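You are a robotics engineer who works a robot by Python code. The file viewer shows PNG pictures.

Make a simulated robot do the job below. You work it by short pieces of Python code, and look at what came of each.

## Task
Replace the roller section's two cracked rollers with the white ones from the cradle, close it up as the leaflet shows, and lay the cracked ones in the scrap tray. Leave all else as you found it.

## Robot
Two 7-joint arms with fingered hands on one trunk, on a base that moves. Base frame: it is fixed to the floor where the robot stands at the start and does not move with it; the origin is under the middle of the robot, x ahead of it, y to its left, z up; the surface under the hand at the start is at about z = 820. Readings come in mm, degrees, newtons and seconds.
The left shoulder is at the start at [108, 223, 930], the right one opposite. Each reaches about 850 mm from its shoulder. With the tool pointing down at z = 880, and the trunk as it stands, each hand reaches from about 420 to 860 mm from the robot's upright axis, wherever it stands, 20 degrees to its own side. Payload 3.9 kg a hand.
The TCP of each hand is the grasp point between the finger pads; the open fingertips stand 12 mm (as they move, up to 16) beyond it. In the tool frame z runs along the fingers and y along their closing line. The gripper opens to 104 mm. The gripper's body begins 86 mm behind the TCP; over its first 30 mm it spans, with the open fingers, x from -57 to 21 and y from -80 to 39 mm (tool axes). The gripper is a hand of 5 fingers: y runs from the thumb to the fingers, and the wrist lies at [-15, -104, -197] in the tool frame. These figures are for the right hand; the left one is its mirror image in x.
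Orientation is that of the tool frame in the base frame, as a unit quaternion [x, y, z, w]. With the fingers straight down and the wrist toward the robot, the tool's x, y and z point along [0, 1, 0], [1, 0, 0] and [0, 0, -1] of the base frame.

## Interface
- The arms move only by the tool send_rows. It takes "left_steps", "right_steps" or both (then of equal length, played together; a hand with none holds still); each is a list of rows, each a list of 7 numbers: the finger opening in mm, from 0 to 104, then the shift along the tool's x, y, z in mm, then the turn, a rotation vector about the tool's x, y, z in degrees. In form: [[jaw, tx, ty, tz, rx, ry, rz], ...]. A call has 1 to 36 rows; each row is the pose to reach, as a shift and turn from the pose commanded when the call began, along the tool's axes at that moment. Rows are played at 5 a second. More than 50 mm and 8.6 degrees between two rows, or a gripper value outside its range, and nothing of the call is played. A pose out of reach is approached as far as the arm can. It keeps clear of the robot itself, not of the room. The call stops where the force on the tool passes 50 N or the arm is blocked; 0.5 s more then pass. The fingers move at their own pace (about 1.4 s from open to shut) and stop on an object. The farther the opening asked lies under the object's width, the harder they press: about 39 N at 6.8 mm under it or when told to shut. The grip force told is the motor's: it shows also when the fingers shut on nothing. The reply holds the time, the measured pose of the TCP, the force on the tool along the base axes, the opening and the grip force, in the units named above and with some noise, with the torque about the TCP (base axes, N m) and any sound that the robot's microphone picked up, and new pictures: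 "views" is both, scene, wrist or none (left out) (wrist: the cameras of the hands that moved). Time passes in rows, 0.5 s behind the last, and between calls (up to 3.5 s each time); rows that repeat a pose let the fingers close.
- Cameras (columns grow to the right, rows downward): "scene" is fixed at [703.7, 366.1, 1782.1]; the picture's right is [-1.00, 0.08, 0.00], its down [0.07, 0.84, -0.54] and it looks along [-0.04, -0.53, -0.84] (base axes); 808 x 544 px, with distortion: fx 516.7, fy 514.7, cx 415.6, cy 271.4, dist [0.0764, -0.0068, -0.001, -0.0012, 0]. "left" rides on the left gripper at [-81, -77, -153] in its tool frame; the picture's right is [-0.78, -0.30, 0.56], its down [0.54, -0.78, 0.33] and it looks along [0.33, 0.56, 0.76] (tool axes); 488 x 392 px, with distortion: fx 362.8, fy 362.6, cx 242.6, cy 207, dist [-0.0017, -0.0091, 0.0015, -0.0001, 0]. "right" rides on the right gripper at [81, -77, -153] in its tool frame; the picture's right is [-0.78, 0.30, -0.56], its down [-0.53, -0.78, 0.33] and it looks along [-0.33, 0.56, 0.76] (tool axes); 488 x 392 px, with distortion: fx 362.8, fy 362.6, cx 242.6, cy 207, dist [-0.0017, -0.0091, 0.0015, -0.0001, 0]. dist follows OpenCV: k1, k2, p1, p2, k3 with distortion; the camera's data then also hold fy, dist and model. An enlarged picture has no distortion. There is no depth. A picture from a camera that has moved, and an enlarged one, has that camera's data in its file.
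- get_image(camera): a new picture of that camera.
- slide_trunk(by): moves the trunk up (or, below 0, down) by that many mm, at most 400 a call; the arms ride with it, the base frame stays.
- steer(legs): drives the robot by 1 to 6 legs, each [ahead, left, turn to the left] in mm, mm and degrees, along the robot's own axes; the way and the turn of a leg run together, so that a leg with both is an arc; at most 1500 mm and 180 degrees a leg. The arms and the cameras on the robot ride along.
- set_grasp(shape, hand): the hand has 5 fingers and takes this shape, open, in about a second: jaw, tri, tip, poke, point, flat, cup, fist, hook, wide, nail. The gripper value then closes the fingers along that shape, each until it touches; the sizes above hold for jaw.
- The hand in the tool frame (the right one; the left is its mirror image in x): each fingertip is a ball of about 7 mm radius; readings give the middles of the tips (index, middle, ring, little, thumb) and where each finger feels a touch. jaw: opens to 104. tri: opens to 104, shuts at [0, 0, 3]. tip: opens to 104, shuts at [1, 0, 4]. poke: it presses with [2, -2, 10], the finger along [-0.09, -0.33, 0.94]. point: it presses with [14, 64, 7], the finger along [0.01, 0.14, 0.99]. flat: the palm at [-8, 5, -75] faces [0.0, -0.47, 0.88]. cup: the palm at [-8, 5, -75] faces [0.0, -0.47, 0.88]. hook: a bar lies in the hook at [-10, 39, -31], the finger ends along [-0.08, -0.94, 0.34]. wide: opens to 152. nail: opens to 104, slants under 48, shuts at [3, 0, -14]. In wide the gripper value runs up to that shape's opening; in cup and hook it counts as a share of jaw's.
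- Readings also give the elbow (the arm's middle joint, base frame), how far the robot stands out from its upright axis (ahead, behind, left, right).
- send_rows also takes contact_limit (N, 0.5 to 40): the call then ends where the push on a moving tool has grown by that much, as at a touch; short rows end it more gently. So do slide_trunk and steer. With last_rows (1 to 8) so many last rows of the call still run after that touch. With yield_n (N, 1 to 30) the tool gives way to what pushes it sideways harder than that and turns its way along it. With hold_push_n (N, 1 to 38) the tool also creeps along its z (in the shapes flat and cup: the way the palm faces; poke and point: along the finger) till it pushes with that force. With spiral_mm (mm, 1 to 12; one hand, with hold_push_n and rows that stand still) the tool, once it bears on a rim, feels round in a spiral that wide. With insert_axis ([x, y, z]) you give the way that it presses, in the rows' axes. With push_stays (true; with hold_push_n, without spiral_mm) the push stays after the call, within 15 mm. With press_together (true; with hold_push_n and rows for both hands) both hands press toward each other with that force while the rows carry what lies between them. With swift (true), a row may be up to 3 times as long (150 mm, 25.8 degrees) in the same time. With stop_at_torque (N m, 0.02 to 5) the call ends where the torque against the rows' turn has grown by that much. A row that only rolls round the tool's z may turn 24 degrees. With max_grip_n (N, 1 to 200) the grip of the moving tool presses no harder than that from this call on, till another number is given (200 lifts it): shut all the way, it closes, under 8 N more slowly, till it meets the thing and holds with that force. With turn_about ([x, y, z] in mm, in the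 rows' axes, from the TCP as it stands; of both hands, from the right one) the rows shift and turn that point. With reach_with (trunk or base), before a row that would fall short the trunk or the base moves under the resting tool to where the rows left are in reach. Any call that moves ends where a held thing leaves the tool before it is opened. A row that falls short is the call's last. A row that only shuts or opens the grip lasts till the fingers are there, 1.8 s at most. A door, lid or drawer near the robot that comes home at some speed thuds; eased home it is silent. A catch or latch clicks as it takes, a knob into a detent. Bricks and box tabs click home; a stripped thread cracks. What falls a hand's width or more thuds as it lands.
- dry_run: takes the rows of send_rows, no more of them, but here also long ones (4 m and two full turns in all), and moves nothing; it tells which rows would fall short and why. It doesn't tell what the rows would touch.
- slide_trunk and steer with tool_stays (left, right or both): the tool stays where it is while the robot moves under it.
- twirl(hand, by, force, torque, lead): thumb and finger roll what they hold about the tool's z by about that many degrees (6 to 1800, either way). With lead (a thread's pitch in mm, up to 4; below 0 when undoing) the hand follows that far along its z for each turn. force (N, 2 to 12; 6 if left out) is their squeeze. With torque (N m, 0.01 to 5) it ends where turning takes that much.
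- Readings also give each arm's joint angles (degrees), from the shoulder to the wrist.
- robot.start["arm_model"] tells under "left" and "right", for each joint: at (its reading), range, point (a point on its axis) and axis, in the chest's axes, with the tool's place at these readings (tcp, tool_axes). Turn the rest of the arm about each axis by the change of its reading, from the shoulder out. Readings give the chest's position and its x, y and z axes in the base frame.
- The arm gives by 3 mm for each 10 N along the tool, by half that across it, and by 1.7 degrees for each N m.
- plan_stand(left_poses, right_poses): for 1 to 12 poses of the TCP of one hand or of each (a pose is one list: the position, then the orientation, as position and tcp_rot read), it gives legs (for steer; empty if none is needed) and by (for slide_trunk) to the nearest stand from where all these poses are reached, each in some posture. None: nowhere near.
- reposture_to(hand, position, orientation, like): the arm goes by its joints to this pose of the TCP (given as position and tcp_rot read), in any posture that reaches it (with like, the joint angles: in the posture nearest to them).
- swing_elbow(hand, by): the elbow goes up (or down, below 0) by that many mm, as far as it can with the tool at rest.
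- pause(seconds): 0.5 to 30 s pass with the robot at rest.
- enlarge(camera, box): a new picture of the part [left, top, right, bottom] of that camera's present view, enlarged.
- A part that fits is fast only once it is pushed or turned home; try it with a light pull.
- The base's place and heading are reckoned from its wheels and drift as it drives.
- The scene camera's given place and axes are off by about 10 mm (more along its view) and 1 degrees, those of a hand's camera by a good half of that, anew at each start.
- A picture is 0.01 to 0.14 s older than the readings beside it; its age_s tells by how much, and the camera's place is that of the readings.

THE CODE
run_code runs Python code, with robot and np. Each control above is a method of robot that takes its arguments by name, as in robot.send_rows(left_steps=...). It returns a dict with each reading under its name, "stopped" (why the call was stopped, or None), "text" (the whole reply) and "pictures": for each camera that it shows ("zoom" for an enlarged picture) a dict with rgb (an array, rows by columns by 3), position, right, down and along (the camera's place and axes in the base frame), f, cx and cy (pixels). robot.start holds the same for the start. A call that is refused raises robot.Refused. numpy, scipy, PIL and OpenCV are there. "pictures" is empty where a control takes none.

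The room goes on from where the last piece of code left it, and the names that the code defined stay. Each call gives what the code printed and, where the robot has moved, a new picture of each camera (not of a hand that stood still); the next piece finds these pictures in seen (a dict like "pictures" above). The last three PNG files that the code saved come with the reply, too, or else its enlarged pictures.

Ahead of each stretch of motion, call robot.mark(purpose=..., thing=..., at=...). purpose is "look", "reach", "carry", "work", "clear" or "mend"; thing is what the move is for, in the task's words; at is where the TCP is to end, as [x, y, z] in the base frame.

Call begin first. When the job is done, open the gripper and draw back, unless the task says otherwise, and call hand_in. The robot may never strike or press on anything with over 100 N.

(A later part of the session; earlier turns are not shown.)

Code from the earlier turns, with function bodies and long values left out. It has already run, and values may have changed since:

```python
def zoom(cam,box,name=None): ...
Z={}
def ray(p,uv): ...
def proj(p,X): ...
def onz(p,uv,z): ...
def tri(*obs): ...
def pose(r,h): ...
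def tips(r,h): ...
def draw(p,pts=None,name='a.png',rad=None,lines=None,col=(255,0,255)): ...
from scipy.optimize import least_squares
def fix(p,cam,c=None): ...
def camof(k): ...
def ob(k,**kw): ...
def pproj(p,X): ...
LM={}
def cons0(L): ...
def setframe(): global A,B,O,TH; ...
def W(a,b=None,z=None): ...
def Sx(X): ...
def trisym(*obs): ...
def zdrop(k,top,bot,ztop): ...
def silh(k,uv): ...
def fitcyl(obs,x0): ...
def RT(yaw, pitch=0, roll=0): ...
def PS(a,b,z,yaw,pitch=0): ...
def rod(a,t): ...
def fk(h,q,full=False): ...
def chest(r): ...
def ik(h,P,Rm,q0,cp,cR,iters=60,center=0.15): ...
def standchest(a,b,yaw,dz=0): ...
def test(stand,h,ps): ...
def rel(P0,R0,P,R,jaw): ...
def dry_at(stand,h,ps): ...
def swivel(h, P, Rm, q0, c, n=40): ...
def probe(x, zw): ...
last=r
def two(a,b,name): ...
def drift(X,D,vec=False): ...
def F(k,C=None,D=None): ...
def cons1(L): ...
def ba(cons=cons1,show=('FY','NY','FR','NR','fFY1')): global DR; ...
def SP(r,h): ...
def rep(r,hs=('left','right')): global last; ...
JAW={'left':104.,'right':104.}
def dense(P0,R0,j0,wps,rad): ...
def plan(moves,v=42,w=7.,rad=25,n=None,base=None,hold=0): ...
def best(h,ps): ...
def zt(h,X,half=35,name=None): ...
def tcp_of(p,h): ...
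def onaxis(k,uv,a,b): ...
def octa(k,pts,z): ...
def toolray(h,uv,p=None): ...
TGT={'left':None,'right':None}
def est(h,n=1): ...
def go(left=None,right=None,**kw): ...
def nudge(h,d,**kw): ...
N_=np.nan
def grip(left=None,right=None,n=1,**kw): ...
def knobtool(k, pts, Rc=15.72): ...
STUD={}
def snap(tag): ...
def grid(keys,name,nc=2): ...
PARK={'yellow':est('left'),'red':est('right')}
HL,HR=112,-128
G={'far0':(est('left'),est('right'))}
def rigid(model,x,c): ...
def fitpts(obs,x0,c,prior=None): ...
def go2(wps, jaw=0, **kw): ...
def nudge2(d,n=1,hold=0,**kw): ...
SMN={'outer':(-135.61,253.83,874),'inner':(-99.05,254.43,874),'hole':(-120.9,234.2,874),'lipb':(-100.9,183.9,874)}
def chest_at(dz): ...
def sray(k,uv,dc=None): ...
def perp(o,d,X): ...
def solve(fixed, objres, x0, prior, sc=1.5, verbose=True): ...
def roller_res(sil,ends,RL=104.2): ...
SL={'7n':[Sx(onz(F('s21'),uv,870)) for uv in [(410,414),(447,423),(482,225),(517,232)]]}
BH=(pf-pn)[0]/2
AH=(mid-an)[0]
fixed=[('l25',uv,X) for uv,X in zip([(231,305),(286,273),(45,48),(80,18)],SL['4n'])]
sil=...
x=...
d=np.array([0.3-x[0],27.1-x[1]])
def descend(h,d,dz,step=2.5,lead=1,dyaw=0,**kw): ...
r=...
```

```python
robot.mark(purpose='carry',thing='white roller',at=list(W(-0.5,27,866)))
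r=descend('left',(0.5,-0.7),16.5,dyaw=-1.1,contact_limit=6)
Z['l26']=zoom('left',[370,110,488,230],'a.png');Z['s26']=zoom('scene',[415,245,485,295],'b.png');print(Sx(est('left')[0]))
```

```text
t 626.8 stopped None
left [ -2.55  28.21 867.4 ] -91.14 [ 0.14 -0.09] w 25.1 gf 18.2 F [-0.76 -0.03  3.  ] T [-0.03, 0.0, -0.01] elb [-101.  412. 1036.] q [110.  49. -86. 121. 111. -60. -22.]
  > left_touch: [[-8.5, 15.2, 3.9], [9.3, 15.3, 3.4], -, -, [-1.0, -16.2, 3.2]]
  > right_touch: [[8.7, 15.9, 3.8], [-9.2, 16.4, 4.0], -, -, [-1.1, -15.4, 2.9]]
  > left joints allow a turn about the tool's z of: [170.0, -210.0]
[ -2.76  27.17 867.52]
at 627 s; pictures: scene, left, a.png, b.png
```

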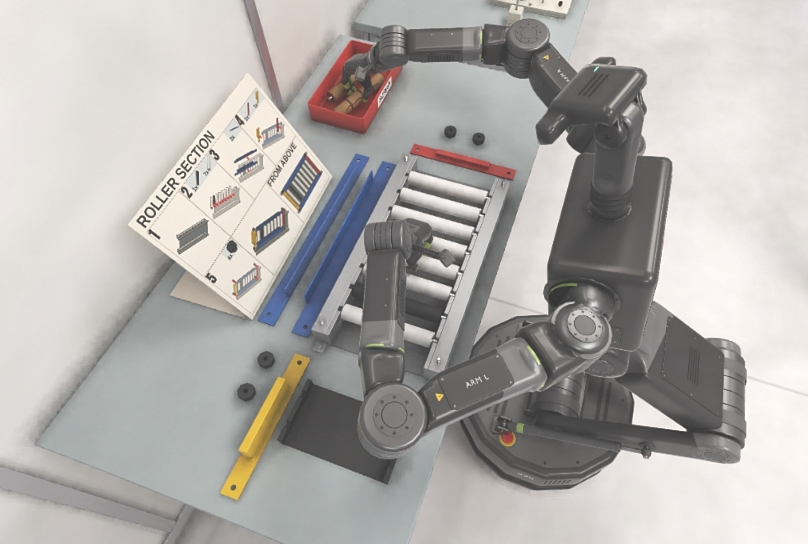

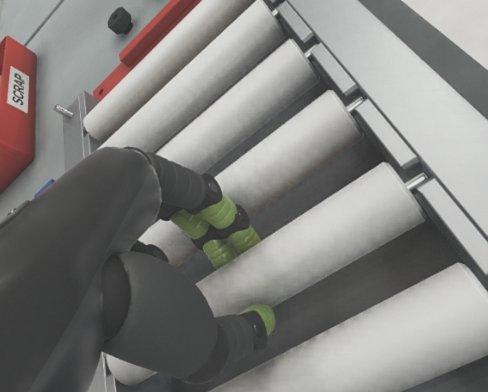

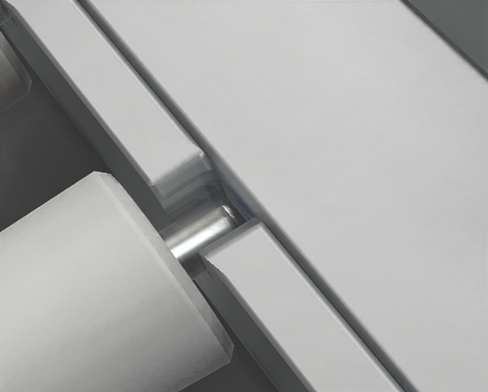

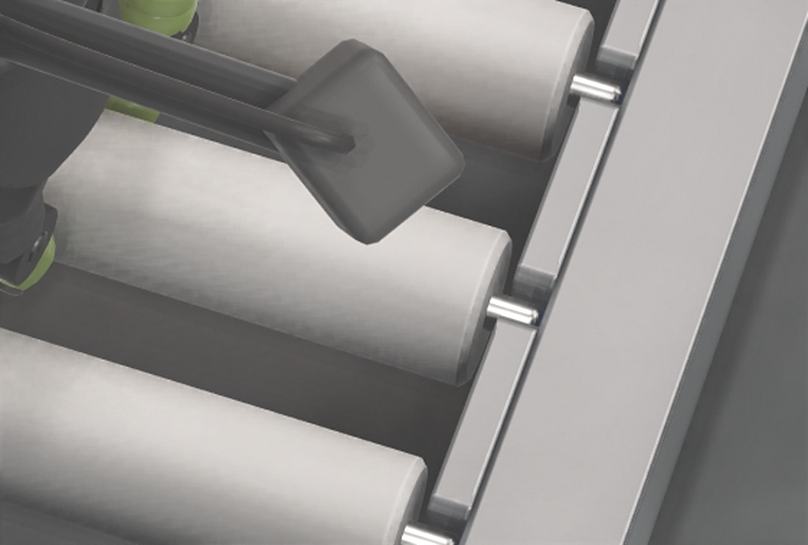

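```python
robot.mark(purpose='clear',thing='rollers',at=list(W(-2,27,900)))
grip(34,34)
robot.mark(purpose='reach',thing='near blue strip',at=list(W(190,HL,940)))
r=go(left=[(N_,N_,882,None,38),(-2,28,945,-88,36),(255,HL,945,0,14)],right=[(N_,N_,885,None,36),(330,-432,950,(-15,5),34),(255,HR,945,0,14)],rad=35)
r=rep(robot.steer(legs=[[-112.,0.,0.]]));TGT['left']=TGT['right']=None
print(r['robot x, y, heading'],Sx([*r['robot x, y, heading'][:2],0]))
Z['s27t']=zoom('scene',[295,30,425,140],'a.png')
```

```text
t 628.8 stopped None
left [ -1.21  27.96 868.3 ] -91.03 [ 0.14 -0.09] w 34.2 gf 0.0 F [0.88 3.07 1.6 ] T [-0.09, 0.03, 0.05] elb [-100.  414. 1036.] q [110.  49. -86. 121. 111. -60. -22.]
right [ 334.52 -437.03  845.1 ] -17.98 [ 4.79 -1.32] w 32.9 gf 0.0 F [-0.86 -0.29  0.7 ] T [-0.06, -0.05, 0.0] elb [ -81. -489. 1044.] q [ 113.   45. -104.   64.   71.  -54.   46.]
  > left_mean force: [0.57, 1.27, 0.93]
  > left_touch: [-, [9.0, 42.3, -2.2], -, -, -]
  > right_mean force: [-0.09, 0.01, 0.08]
  > left joints allow a turn about the tool's z of: [170.0, -210.0]
  > right joints allow a turn about the tool's z of: [70.0, -60.0]
t 633.2 stopped None
left [253.89 108.71 943.3 ] -0.37 [-0.03  0.16] w 14.4 gf 0.1 F [-0.85 -0.07 -0.6 ] T [-0.01, -0.01, -0.01] elb [ -63.  342. 1116.] q [ 125.   33. -100.   84.   79.  -71.   53.]
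right [ 252.99 -129.79  943.3 ] 0.14 [0.22 0.13] w 13.8 gf 0.1 F [ 0.84 -0.38  0.6 ] T [-0.01, -0.02, 0.0] elb [ -39. -386. 1118.] q [124.  24. -98.  81.  77. -73.  60.]
  > left joints allow a turn about the tool's z of: [100.0, -100.0]
  > right joints allow a turn about the tool's z of: [90.0, -100.0]
t 635.1 stopped None
left [142.43 107.41 942.  ] -0.37 [-0.1   0.06] w 14.5 gf 0.1 F [ 0.54  0.26 -0.2 ] T [-0.01, 0.01, -0.03] elb [-177.  335. 1115.] q [ 125.   33. -100.   84.   79.  -71.   53.]
right [ 143.22 -129.52  941.3 ] 0.14 [-0.15 -0.45] w 13.9 gf 0.0 F [-0.27  0.1  -0.1 ] T [0.0, 0.0, 0.02] elb [-148. -382. 1118.] q [124.  24. -98.  81.  77. -74.  60.]
[147.9, -85.1, -25.3] [-513.25  -48.19    0.  ]
at 635 s; pictures: scene, right, left, a.png
```

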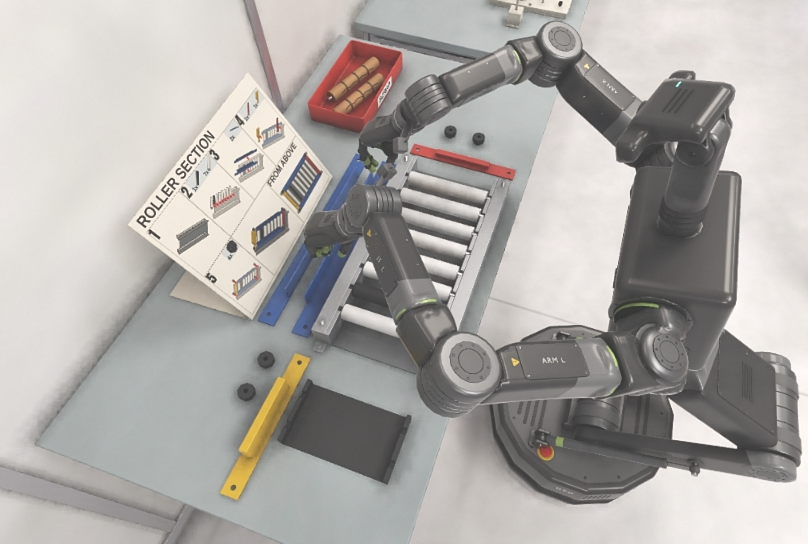

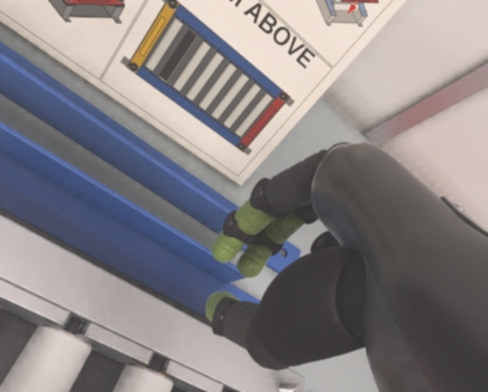

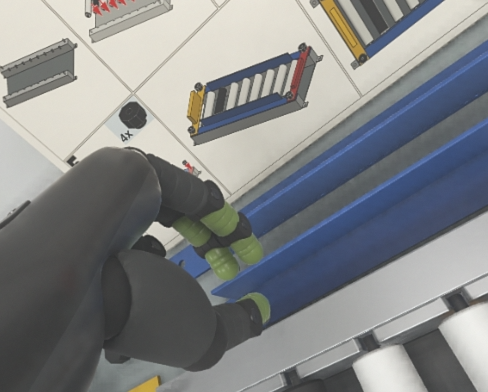

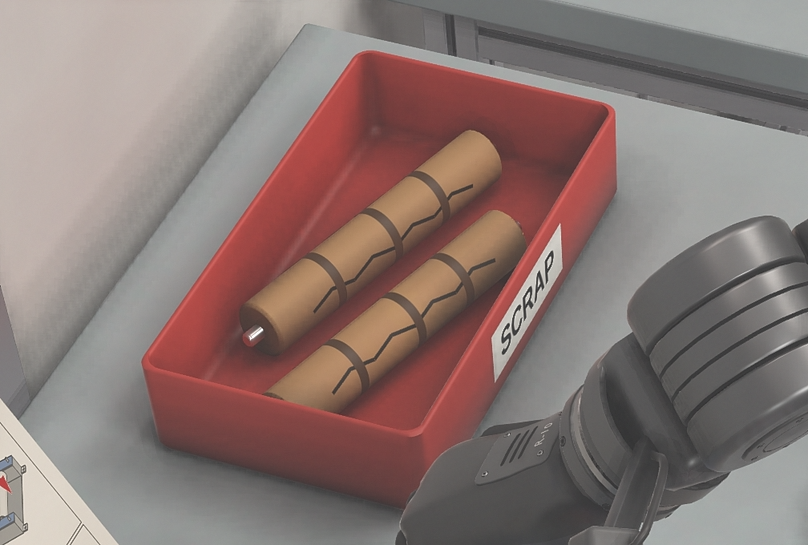

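```python
Z['l28a']=zoom('left',[340,270,488,392]);Z['r28a']=zoom('right',[40,290,200,392]);Z['l28b']=zoom('left',[100,0,390,210]);Z['r28b']=zoom('right',[110,0,310,190])
grid(['l28a','r28a','l28b','r28b'],'a.png')
print({n:proj(F('l28b'),LM[n]).round() for n in ('p4','q2','q3','q4','q5')});print({n:proj(F('r28b'),LM[n]).round() for n in ('p1','p2','p3','p4','p5','p7')})
Z['s28y']=zoom('scene',[245,290,335,350]);Z['s28r']=zoom('scene',[335,145,425,205]);grid(['s28y','s28r'],'b.png')
```

```text
{'p4': array([440., 103.]), 'q2': array([ 53., 161.]), 'q3': array([101., 422.]), 'q4': array([219., 332.]), 'q5': array([198.,  16.])}
{'p1': array([394., 196.]), 'p2': array([307., 299.]), 'p3': array([165.,   2.]), 'p4': array([ 84., 133.]), 'p5': array([299., 360.]), 'p7': array([305., 379.])}
at 635 s; pictures: a.png, b.png
```

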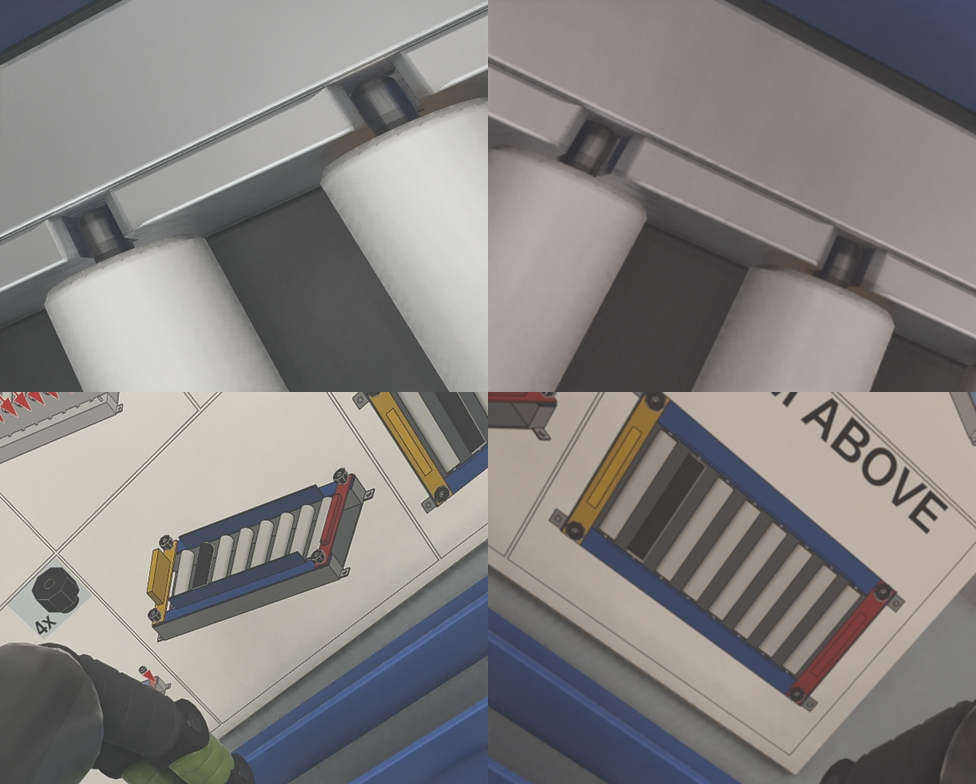

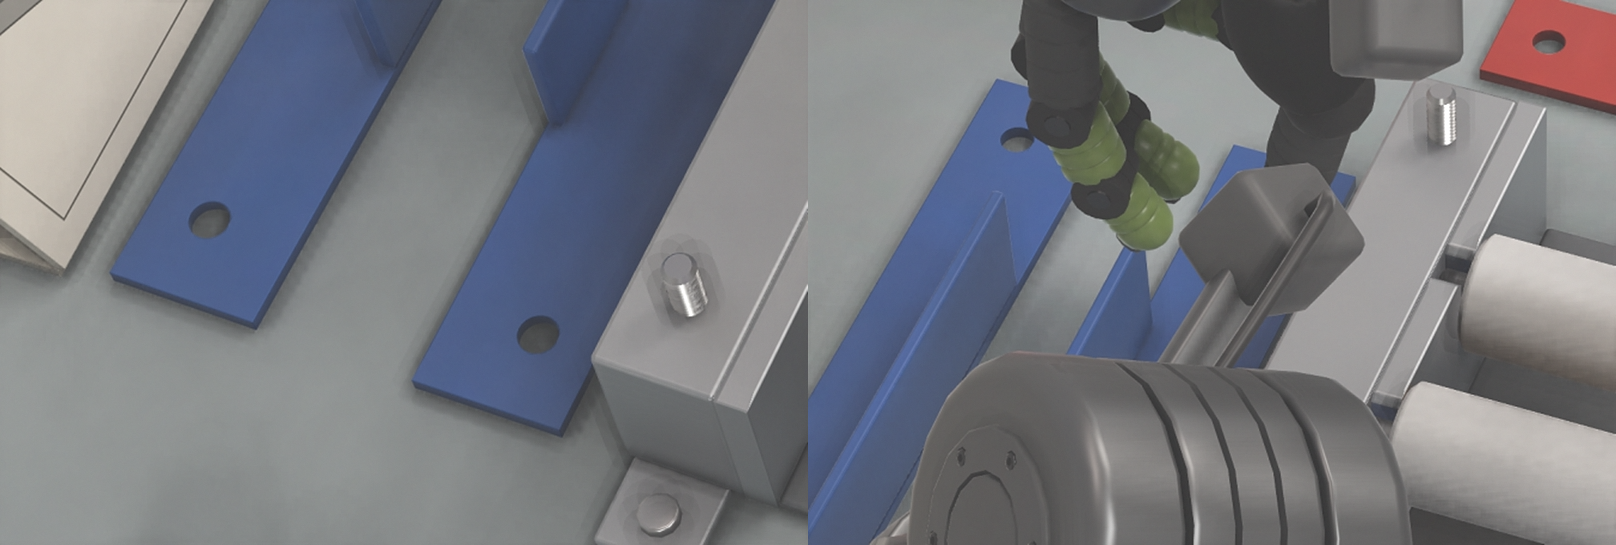

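```python
print('near',Sx(onz(F('s28y'),(538,335),823.8)),Sx(onz(F('s28y'),(413,381),823.8)),Sx(onz(F('s28r'),(426,146),823.8)),'lip',Sx(onz(F('s28y'),(533,42),859.5)))
print('far',Sx(onz(F('s28y'),(209,220),823.8)),Sx(onz(F('s28r'),(210,139),823.8)))
print([Sx(g[0]) for g in PARK['near']])
fx=[('l28b',(442,102),Sx(LM['p4'])),('l28b',(55,160),Sx(LM['q2'])),('l28b',(222,331),Sx(LM['q4'])),('r28b',(395,200),Sx(LM['p1'])),('r28b',(309,302),Sx(LM['p2'])),('r28b',(87,138),Sx(LM['p4'])),('r28b',(300,365),Sx(LM['p5'])),
    ('l28a',(329,85),(106,33.6,870)),('l28a',(396,54),(106,20.9,870)),('r28a',(348,227),(106.1,-130.7,870)),('r28a',(399,251),(106.1,-143.4,870))]
solve(fx,lambda x,R:[],[0],np.array([1.]))
for h in ('left','right'): print(h,Sx(pose(last,h)[0]),Sx(tcp_of(Z[h[0]+'28a'],h)[0]))
```

```text
near [166.44 236.   823.8 ] [187.88 256.07 823.8 ] [ 191.51 -252.77  823.8 ] lip [186.8  183.36 859.5 ]
far [250.98 235.53 823.8 ] [ 249.99 -234.25  823.8 ]
[array([189.46, 111.17, 851.05]), array([ 189.86, -128.87,  850.57])]
x [0.] sd [1.] 
cam [-0.94  0.07  1.11  0.15  0.43  1.13  0.62  0.15] 
res [-0.23 -0.08  0.11  0.26 -0.02 -0.88  0.45  0.06  0.02  0.37 -0.12 -0.06 -0.55 -0.6  -0.18  0.16  0.8   0.07 -0.07  0.13  0.12 -0.18]
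left [142.43 107.41 942.  ] [142.62 108.62 939.99]
right [ 143.22 -129.52  941.3 ] [ 142.84 -130.44  940.69]
at 635 s; pictures: none, as the robot has not moved
```

```python
robot.mark(purpose='reach',thing='near blue strip',at=list(W(187,113,851)))
r=go(left=[(187.2,113.1,900,0.4,12),(187.2,113.1,851,0.4,12)],right=[(188.8,-126.9,900,0.4,12),(188.8,-126.9,851,0.4,12)],v=22,hold=1)
r=grip(0,0,max_grip_n=20)
eL,eR=Sx(est('left')[0]),Sx(est('right')[0]);print(eL,eR)
Z['s29y']=zoom('scene',[245,290,335,350],'a.png')
```

```text
t 636.9 stopped None
left [186.16 112.19 852.6 ] 0.3 [-0.19  0.12] w 12.9 gf 0.2 F [ 0.53 -0.42  0.4 ] T [0.02, 0.02, -0.01] elb [-150.  322. 1067.] q [ 115.   30. -103.   76.   73.  -61.   52.]
right [ 188.92 -126.58  852.5 ] 0.3 [0.16 0.04] w 12.3 gf 0.1 F [ 0.45 -0.01  0.3 ] T [0.01, 0.04, -0.03] elb [-132. -364. 1066.] q [ 114.   20. -101.   72.   71.  -64.   58.]
  > left joints allow a turn about the tool's z of: [80.0, -80.0]
  > right joints allow a turn about the tool's z of: [70.0, -80.0]
t 638.3 stopped None
left [186.12 112.28 852.4 ] 0.05 [0. 0.] w 2.2 gf 20.1 F [0.45 0.21 0.9 ] T [0.04, -0.02, -0.04] elb [-150.  322. 1067.] q [ 115.   30. -103.   76.   73.  -61.   53.]
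right [ 188.92 -126.8   852.  ] 0.3 [0.16 0.04] w 0.0 gf 20.3 F [0.64 0.52 0.  ] T [-0.06, 0.0, -0.05] elb [-127. -364. 1067.] q [ 114.   20. -101.   72.   71.  -64.   58.]
  > left_mean force: [0.01, -0.1, 0.07]
  > left_touch: [[-8.0, 3.1, 2.8], [9.6, 3.3, 3.0], -, -, [0.5, -1.0, 2.0]]
  > right_mean force: [0.22, -0.29, 0.23]
  > right_touch: [[11.2, 2.0, 4.4], [-7.8, 0.1, 3.4], -, -, [0.2, -2.1, 2.3]]
  > left joints allow a turn about the tool's z of: [80.0, -80.0]
  > right joints allow a turn about the tool's z of: [70.0, -80.0]
[185.71 112.19 851.57] [ 188.8  -126.61  851.81]
at 638 s; pictures: scene, right, left, a.png
```

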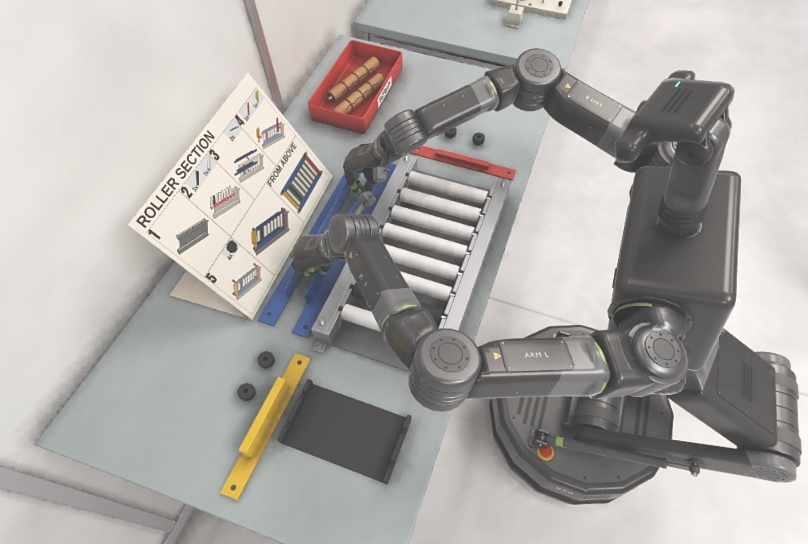

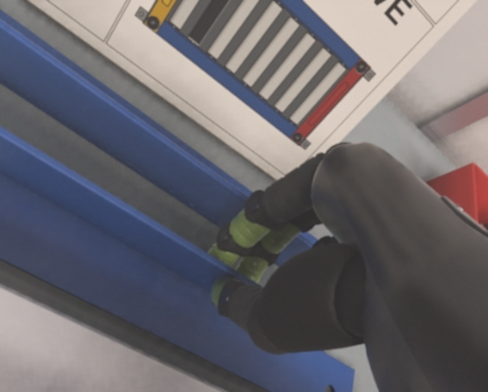

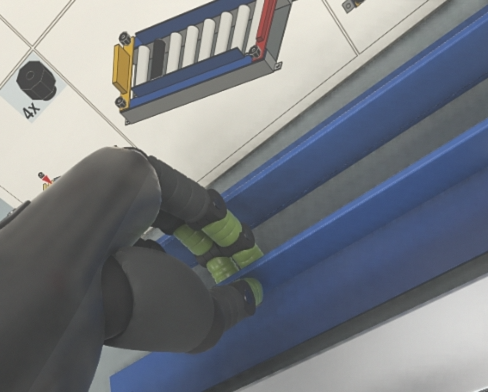

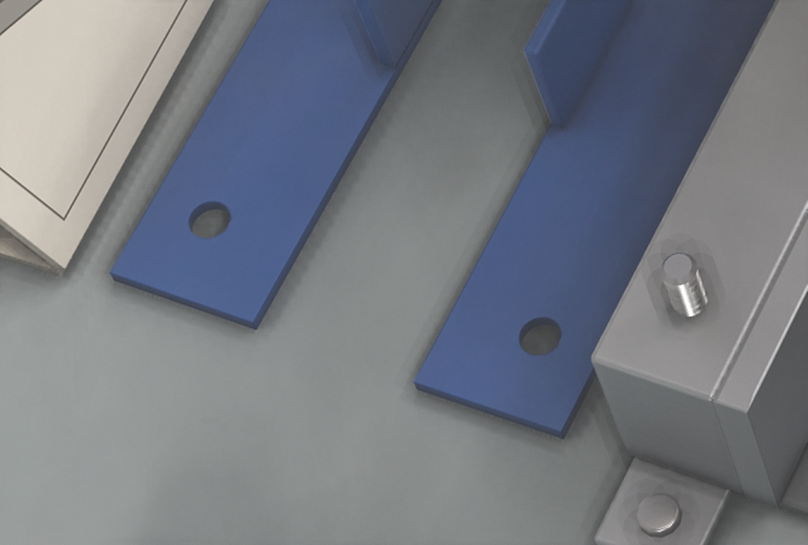

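```python
robot.mark(purpose='carry',thing='near blue strip',at=list(W(-101.5,110.3,902)))
r=go(left=[(N_,N_,948,None,0),(-101.6,110.3,948,0,0),(-101.6,110.3,922,0,0)],right=[(N_,N_,948,None,0),(-100.6,-128.5,948,0,0),(-100.6,-128.5,922,0,0)],rad=25,v=36,hold=1)
def looknear(t):
    Z['s'+t+'y']=zoom('scene',[405,328,475,375]);Z['s'+t+'r']=zoom('scene',[478,160,538,205]);grid(['s'+t+'y','s'+t+'r'],'a.png')
    Z['r'+t+'a']=zoom('right',[290,335,370,392]);Z['r'+t+'b']=zoom('right',[0,230,200,392]);Z['l'+t+'a']=zoom('left',[90,335,170,392]);Z['l'+t+'b']=zoom('left',[288,230,488,392])
    grid(['l'+t+'a','r'+t+'a','l'+t+'b','r'+t+'b'],'b.png');print(Sx(est('left')[0]),Sx(est('right')[0]))
looknear('30')
```

```text
t 641.6 stopped None
left [-100.75  108.86  922.2 ] 0.56 [-0.06 -0.1 ] w 2.4 gf 20.2 F [-0.36 -1.83 -2.6 ] T [-0.03, -0.06, 0.01] elb [-255.  422. 1126.] q [136.  52. -97. 138.  80. -85.  87.]
right [-102.96 -128.04  923.1 ] -0.21 [0.16 0.04] w 0.0 gf 19.9 F [ 0.11  2.82 -1.5 ] T [0.0, -0.02, 0.05] elb [-197. -445. 1144.] q [134.  36. -94. 134.  81. -88.  98.]
  > left_touch: [[-8.5, 3.2, 3.2], [9.7, 3.7, 3.3], -, -, [0.1, -0.3, 2.3]]
  > right_touch: [[8.4, 1.6, 3.8], [-12.6, 1.9, 3.7], -, -, [0.1, -1.4, 2.7]]
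  > left joints allow a turn about the tool's z of: [240.0, -120.0]
  > right joints allow a turn about the tool's z of: [130.0, -250.0]
[-101.63  109.85  921.8 ] [-101.38 -128.08  922.45]
at 642 s; pictures: scene, right, left, a.png, b.png
```

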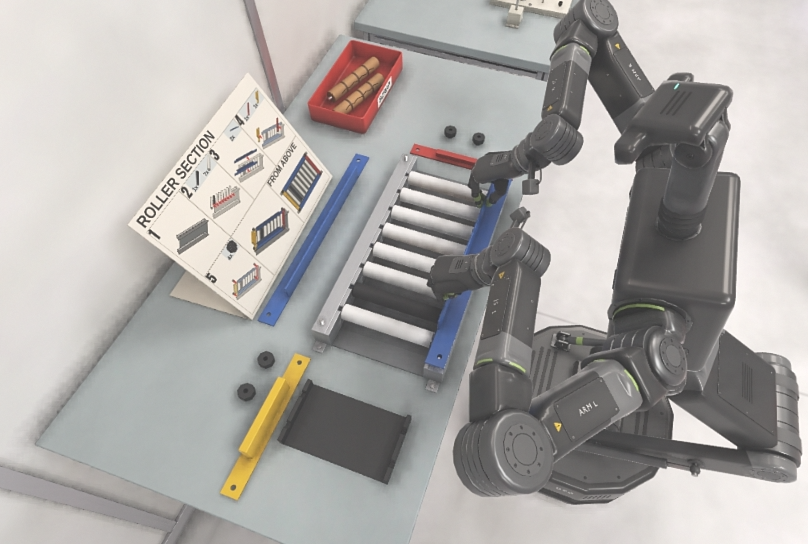

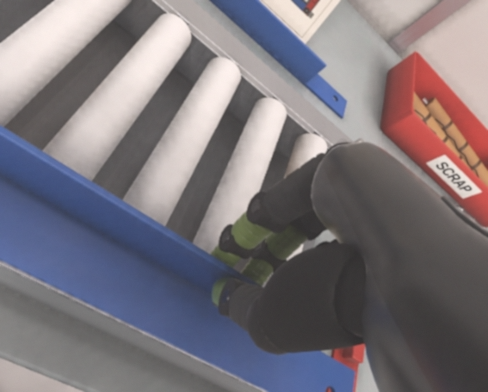

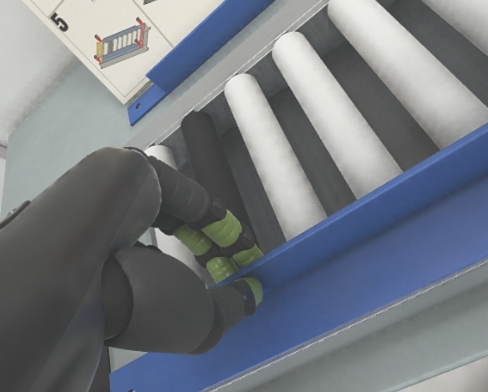

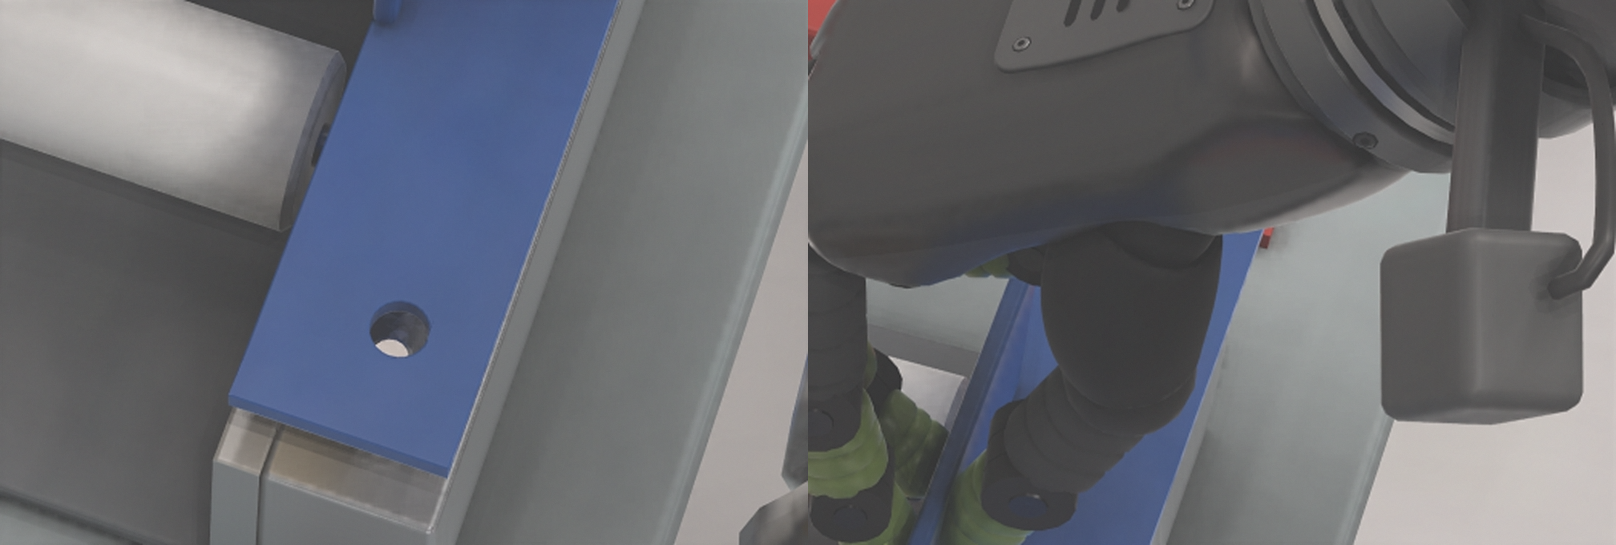

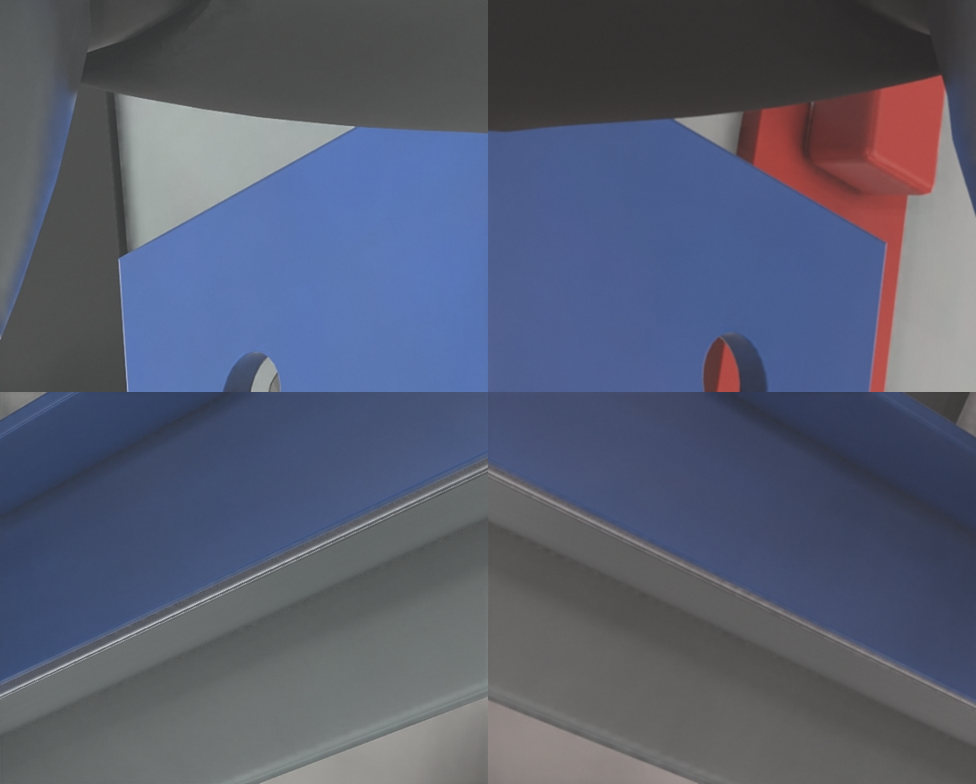

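```python
from scipy.ndimage import map_coordinates, gaussian_filter
def chan(k,mode):
    im=Z[k]['rgb'].astype(float)
    c={'blue':im[...,2]-im[...,0],'red':im[...,0]-(im[...,1]+im[...,2])/2,'yellow':im[...,0]-im[...,2],'grey':im.mean(2)}[mode]
    return gaussian_filter(c,0.8)
def scan(k,P,dirn,rng,mode,sign=-1,dc=None):
    # P: section point; search along the section direction dirn; returns the offset (mm) of the strongest step
    p=F(k);c=chan(k,mode);ts=np.arange(-rng,rng,0.05);X=np.array(P,float)+ts[:,None]*np.array(dirn,float)
    if dc is not None:
        o=Sx(p['position']);X=(X-o-dc[:3])@rod(np.array([0,0,1.]),np.radians(dc[3]))+o
    uv=proj(p,np.array([W(x) for x in X]));H,Wd=c.shape
    if uv.min()<1 or uv[:,0].max()>Wd-2 or uv[:,1].max()>H-2: return None
    v=map_coordinates(c,[uv[:,1],uv[:,0]],order=1);g=sign*np.gradient(gaussian_filter(v,2));i=np.argmax(g)
    w=np.clip(g-0.5*g[i],0,None)*(np.abs(ts-ts[i])<0.8)
    return (w@ts)/w.sum(),v[max(i-15,0)]-v[min(i+15,len(v)-1)],uv[i]
def edge_a(k,a,z,bs,out,mode='blue',rng=4):
    res=[]
    for b in bs:
        s=scan(k,(a,b,z),(out,0,0),rng,mode)
        if s and s[1]>12: res.append((b,round(a+out*s[0],2)))
    return res
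print('seated',edge_a('sB2',-135.6,870,range(180,251,14),-1),edge_a('sD2',-135.6,870,range(-250,-180,14),-1))
print('now',edge_a('s30y',-135.6,890,range(180,251,14),-1),edge_a('s30r',-135.6,890.5,range(-230,-120,12),-1))
print('hole',Sx(onz(F('s30y'),(400,329),893.9)),STUD['NY'],STUD['NR'])
print(fitpts([('s30y',SMN['outer'],(447,469)),('s30y',SMN['inner'],(229,398)),('s30y',SMN['hole'],(400,329)),('s30y',SMN['lipb'],(383,22))],np.array([0,0,20,0,0,0.]),np.array([-100.7,0,897.5]),np.array([2,2,3,.3,20,.3])))
```

```text
seated [(180, np.float64(-135.55)), (194, np.float64(-135.53)), (208, np.float64(-135.54)), (222, np.float64(-135.55)), (236, np.float64(-135.53)), (250, np.float64(-135.53))] [(-250, np.float64(-135.26)), (-236, np.float64(-135.27)), (-222, np.float64(-135.29)), (-208, np.float64(-135.28)), (-194, np.float64(-135.3))]
now [(180, np.float64(-136.44)), (194, np.float64(-136.35)), (208, np.float64(-136.25)), (222, np.float64(-136.17)), (236, np.float64(-136.06)), (250, np.float64(-136.05))] [(-230, np.float64(-138.17)), (-218, np.float64(-138.15)), (-206, np.float64(-138.14)), (-194, np.float64(-138.06)), (-182, np.float64(-138.05)), (-170, np.float64(-137.97))]
hole [-121.37  232.26  893.9 ] [-120.5   234.26  886.4 ] [-120.37 -235.38  886.4 ]
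(array([-1.08, -0.96, 22.3 , -0.06, -0.12, -0.09]), array([0.76, 0.99, 2.16, 0.29, 1.36, 0.18]), array([ 0.17, -0.08,  0.  , -0.17, -0.06,  0.1 , -0.14,  0.16, -0.13, -0.12,  0.19, -0.05, -0.  , -0.08]))
at 642 s; pictures: none, as the robot has not moved
```

```python
r=nudge2([(1.35,1.5,-1.5),(2.55,1.5,-1.5)],n=1,hold=1)
looknear('31')
print('now',edge_a('s31y',-135.6,888.5,range(180,251,35),-1),edge_a('s31r',-135.6,889,range(-230,-160,30),-1))
def holefit(k,c,z,mode,R=4.75,angs=range(0,360,20),rng=2.5,sign=1):
    c=np.array(c,float)
    for it in range(3):
        P=[]
        for t in np.radians(list(angs)):
            d=np.array([np.cos(t),np.sin(t),0]);s=scan(k,np.array([*c,z])+R*d,d,rng/(it+1),mode,sign)
            if s: P.append(c+(R+s[0])*d[:2])
        P=np.array(P);s=least_squares(lambda x:np.hypot(*(P-x).T)-R,c,loss='cauchy',f_scale=0.15);c=s.x
    return c,np.median(np.abs(s.fun)),len(P)
print(holefit('s31y',(-120.7,233.8),892.5,'blue'),holefit('sB2',(-120.7,234.2),873.8,'blue',angs=range(20,170,15)))
```

```text
t 642.5 stopped None
left [-100.55  111.72  920.4 ] 0.56 [-0.16 -0.04] w 2.5 gf 20.3 F [-0.29 -2.9  -1.6 ] T [-0.05, -0.01, 0.01] elb [-258.  421. 1123.] q [135.  52. -98. 138.  79. -84.  87.]
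right [ -99.95 -127.62  921.2 ] -0.21 [0.16 0.04] w 0.0 gf 20.1 F [-0.04  2.19 -1.9 ] T [0.0, 0.0, 0.01] elb [-199. -445. 1148.] q [133.  36. -95. 134.  80. -88.  99.]
  > left_touch: [[-7.3, 3.2, 2.7], [8.4, 3.7, 3.7], -, -, [-0.5, -0.9, 1.8]]
  > right_touch: [[8.7, 1.6, 4.4], [-11.3, 1.8, 2.7], -, -, [-1.2, -2.1, 3.2]]
  > left joints allow a turn about the tool's z of: [240.0, -120.0]
  > right joints allow a turn about the tool's z of: [130.0, -250.0]
[-101.07  111.46  920.  ] [ -98.94 -126.96  920.96]
now [(180, np.float64(-135.41)), (215, np.float64(-135.4)), (250, np.float64(-135.35))] [(-230, np.float64(-135.61)), (-200, np.float64(-135.53)), (-170, np.float64(-135.55))]
(array([-120.51,  234.02]), np.float64(0.025015947639439595), 18) (array([-120.6 ,  234.38]), np.float64(0.02106993797726453), 10)
at 642 s; pictures: scene, right, a.png, b.png
```

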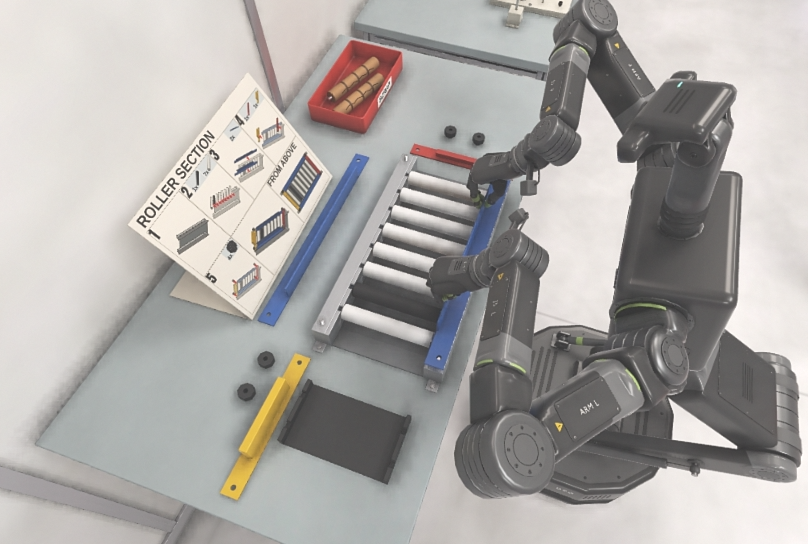

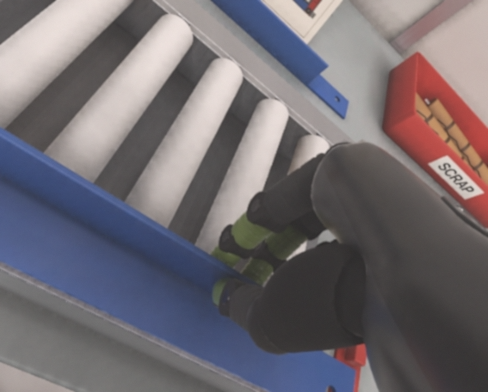

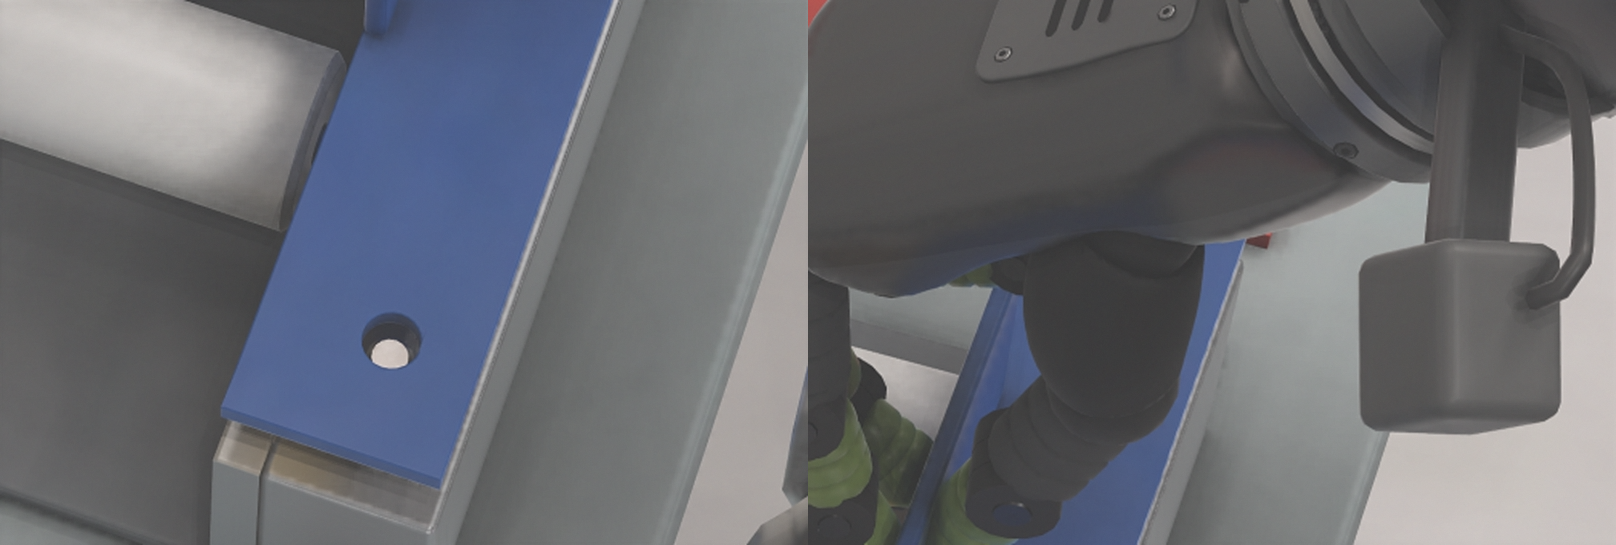

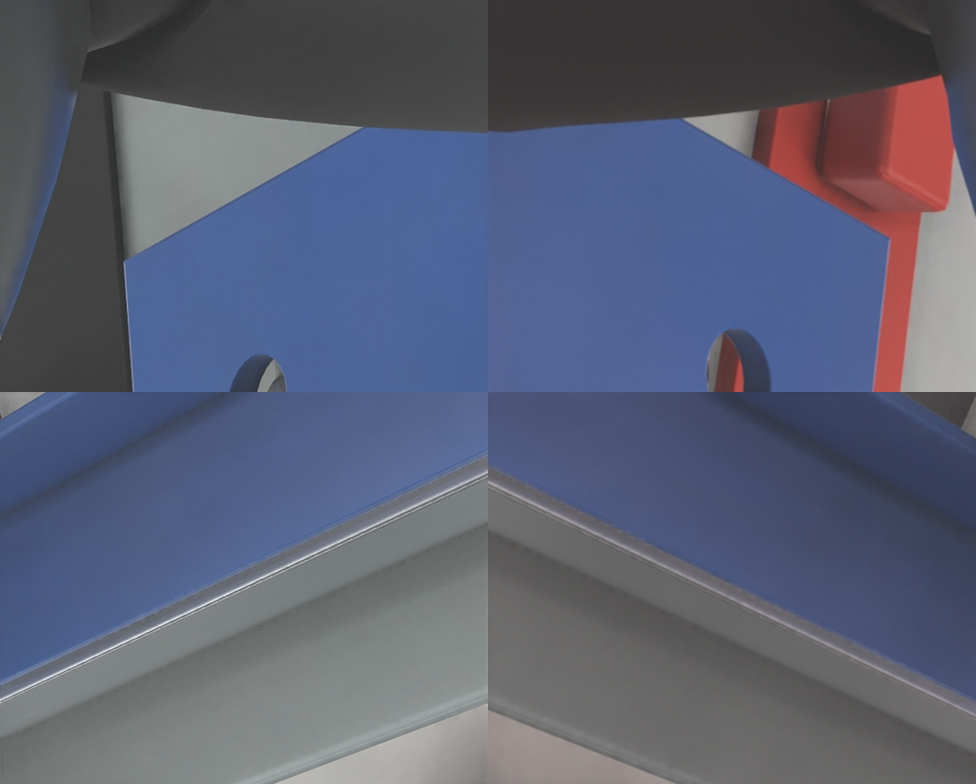

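```python
robot.mark(purpose='carry',thing='near blue strip',at=list(W(-101,111.5,901.5)))
r=nudge2([(0,0,-21),(0.2,0,-21)],n=10,contact_limit=5)
looknear('32')
```

```text
t 645.3 stopped stopped in row 10 (left hand): the force on the tool changed by as much as was asked; the commanded pose now lies on the row's line, as far along as the tool got
left [-99.16 110.17 903.2 ] 0.56 [-0.16 -0.04] w 2.6 gf 19.9 F [ 0.01 -1.66  0.7 ] T [-0.02, -0.02, -0.02] elb [-250.  425. 1112.] q [133.  52. -99. 139.  76. -84.  88.]
right [ -98.76 -126.62  903.1 ] -0.21 [ 0.1  -0.06] w 0.2 gf 20.5 F [-0.37  3.36  1.6 ] T [-0.02, 0.0, -0.01] elb [-190. -443. 1139.] q [131.  35. -96. 135.  76. -87. 100.]
  > left_touch: [[-7.9, 3.4, 3.1], [8.0, 2.5, 3.0], -, -, [0.2, -1.4, 1.7]]
  > right_touch: [[4.8, 0.7, 3.7], [-10.9, 0.5, 3.4], -, -, [-2.5, -3.2, 3.4]]
  > left joints allow a turn about the tool's z of: [240.0, -120.0]
  > right joints allow a turn about the tool's z of: [130.0, -250.0]
  > stopped in row 10 (left hand): the force on the tool changed by as much as was asked; the commanded pose now lies on the row's line, as far along as the tool got
[-100.21  111.07  902.07] [ -97.96 -125.49  902.77]
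at 645 s; pictures: scene, right, left, a.png, b.png
```

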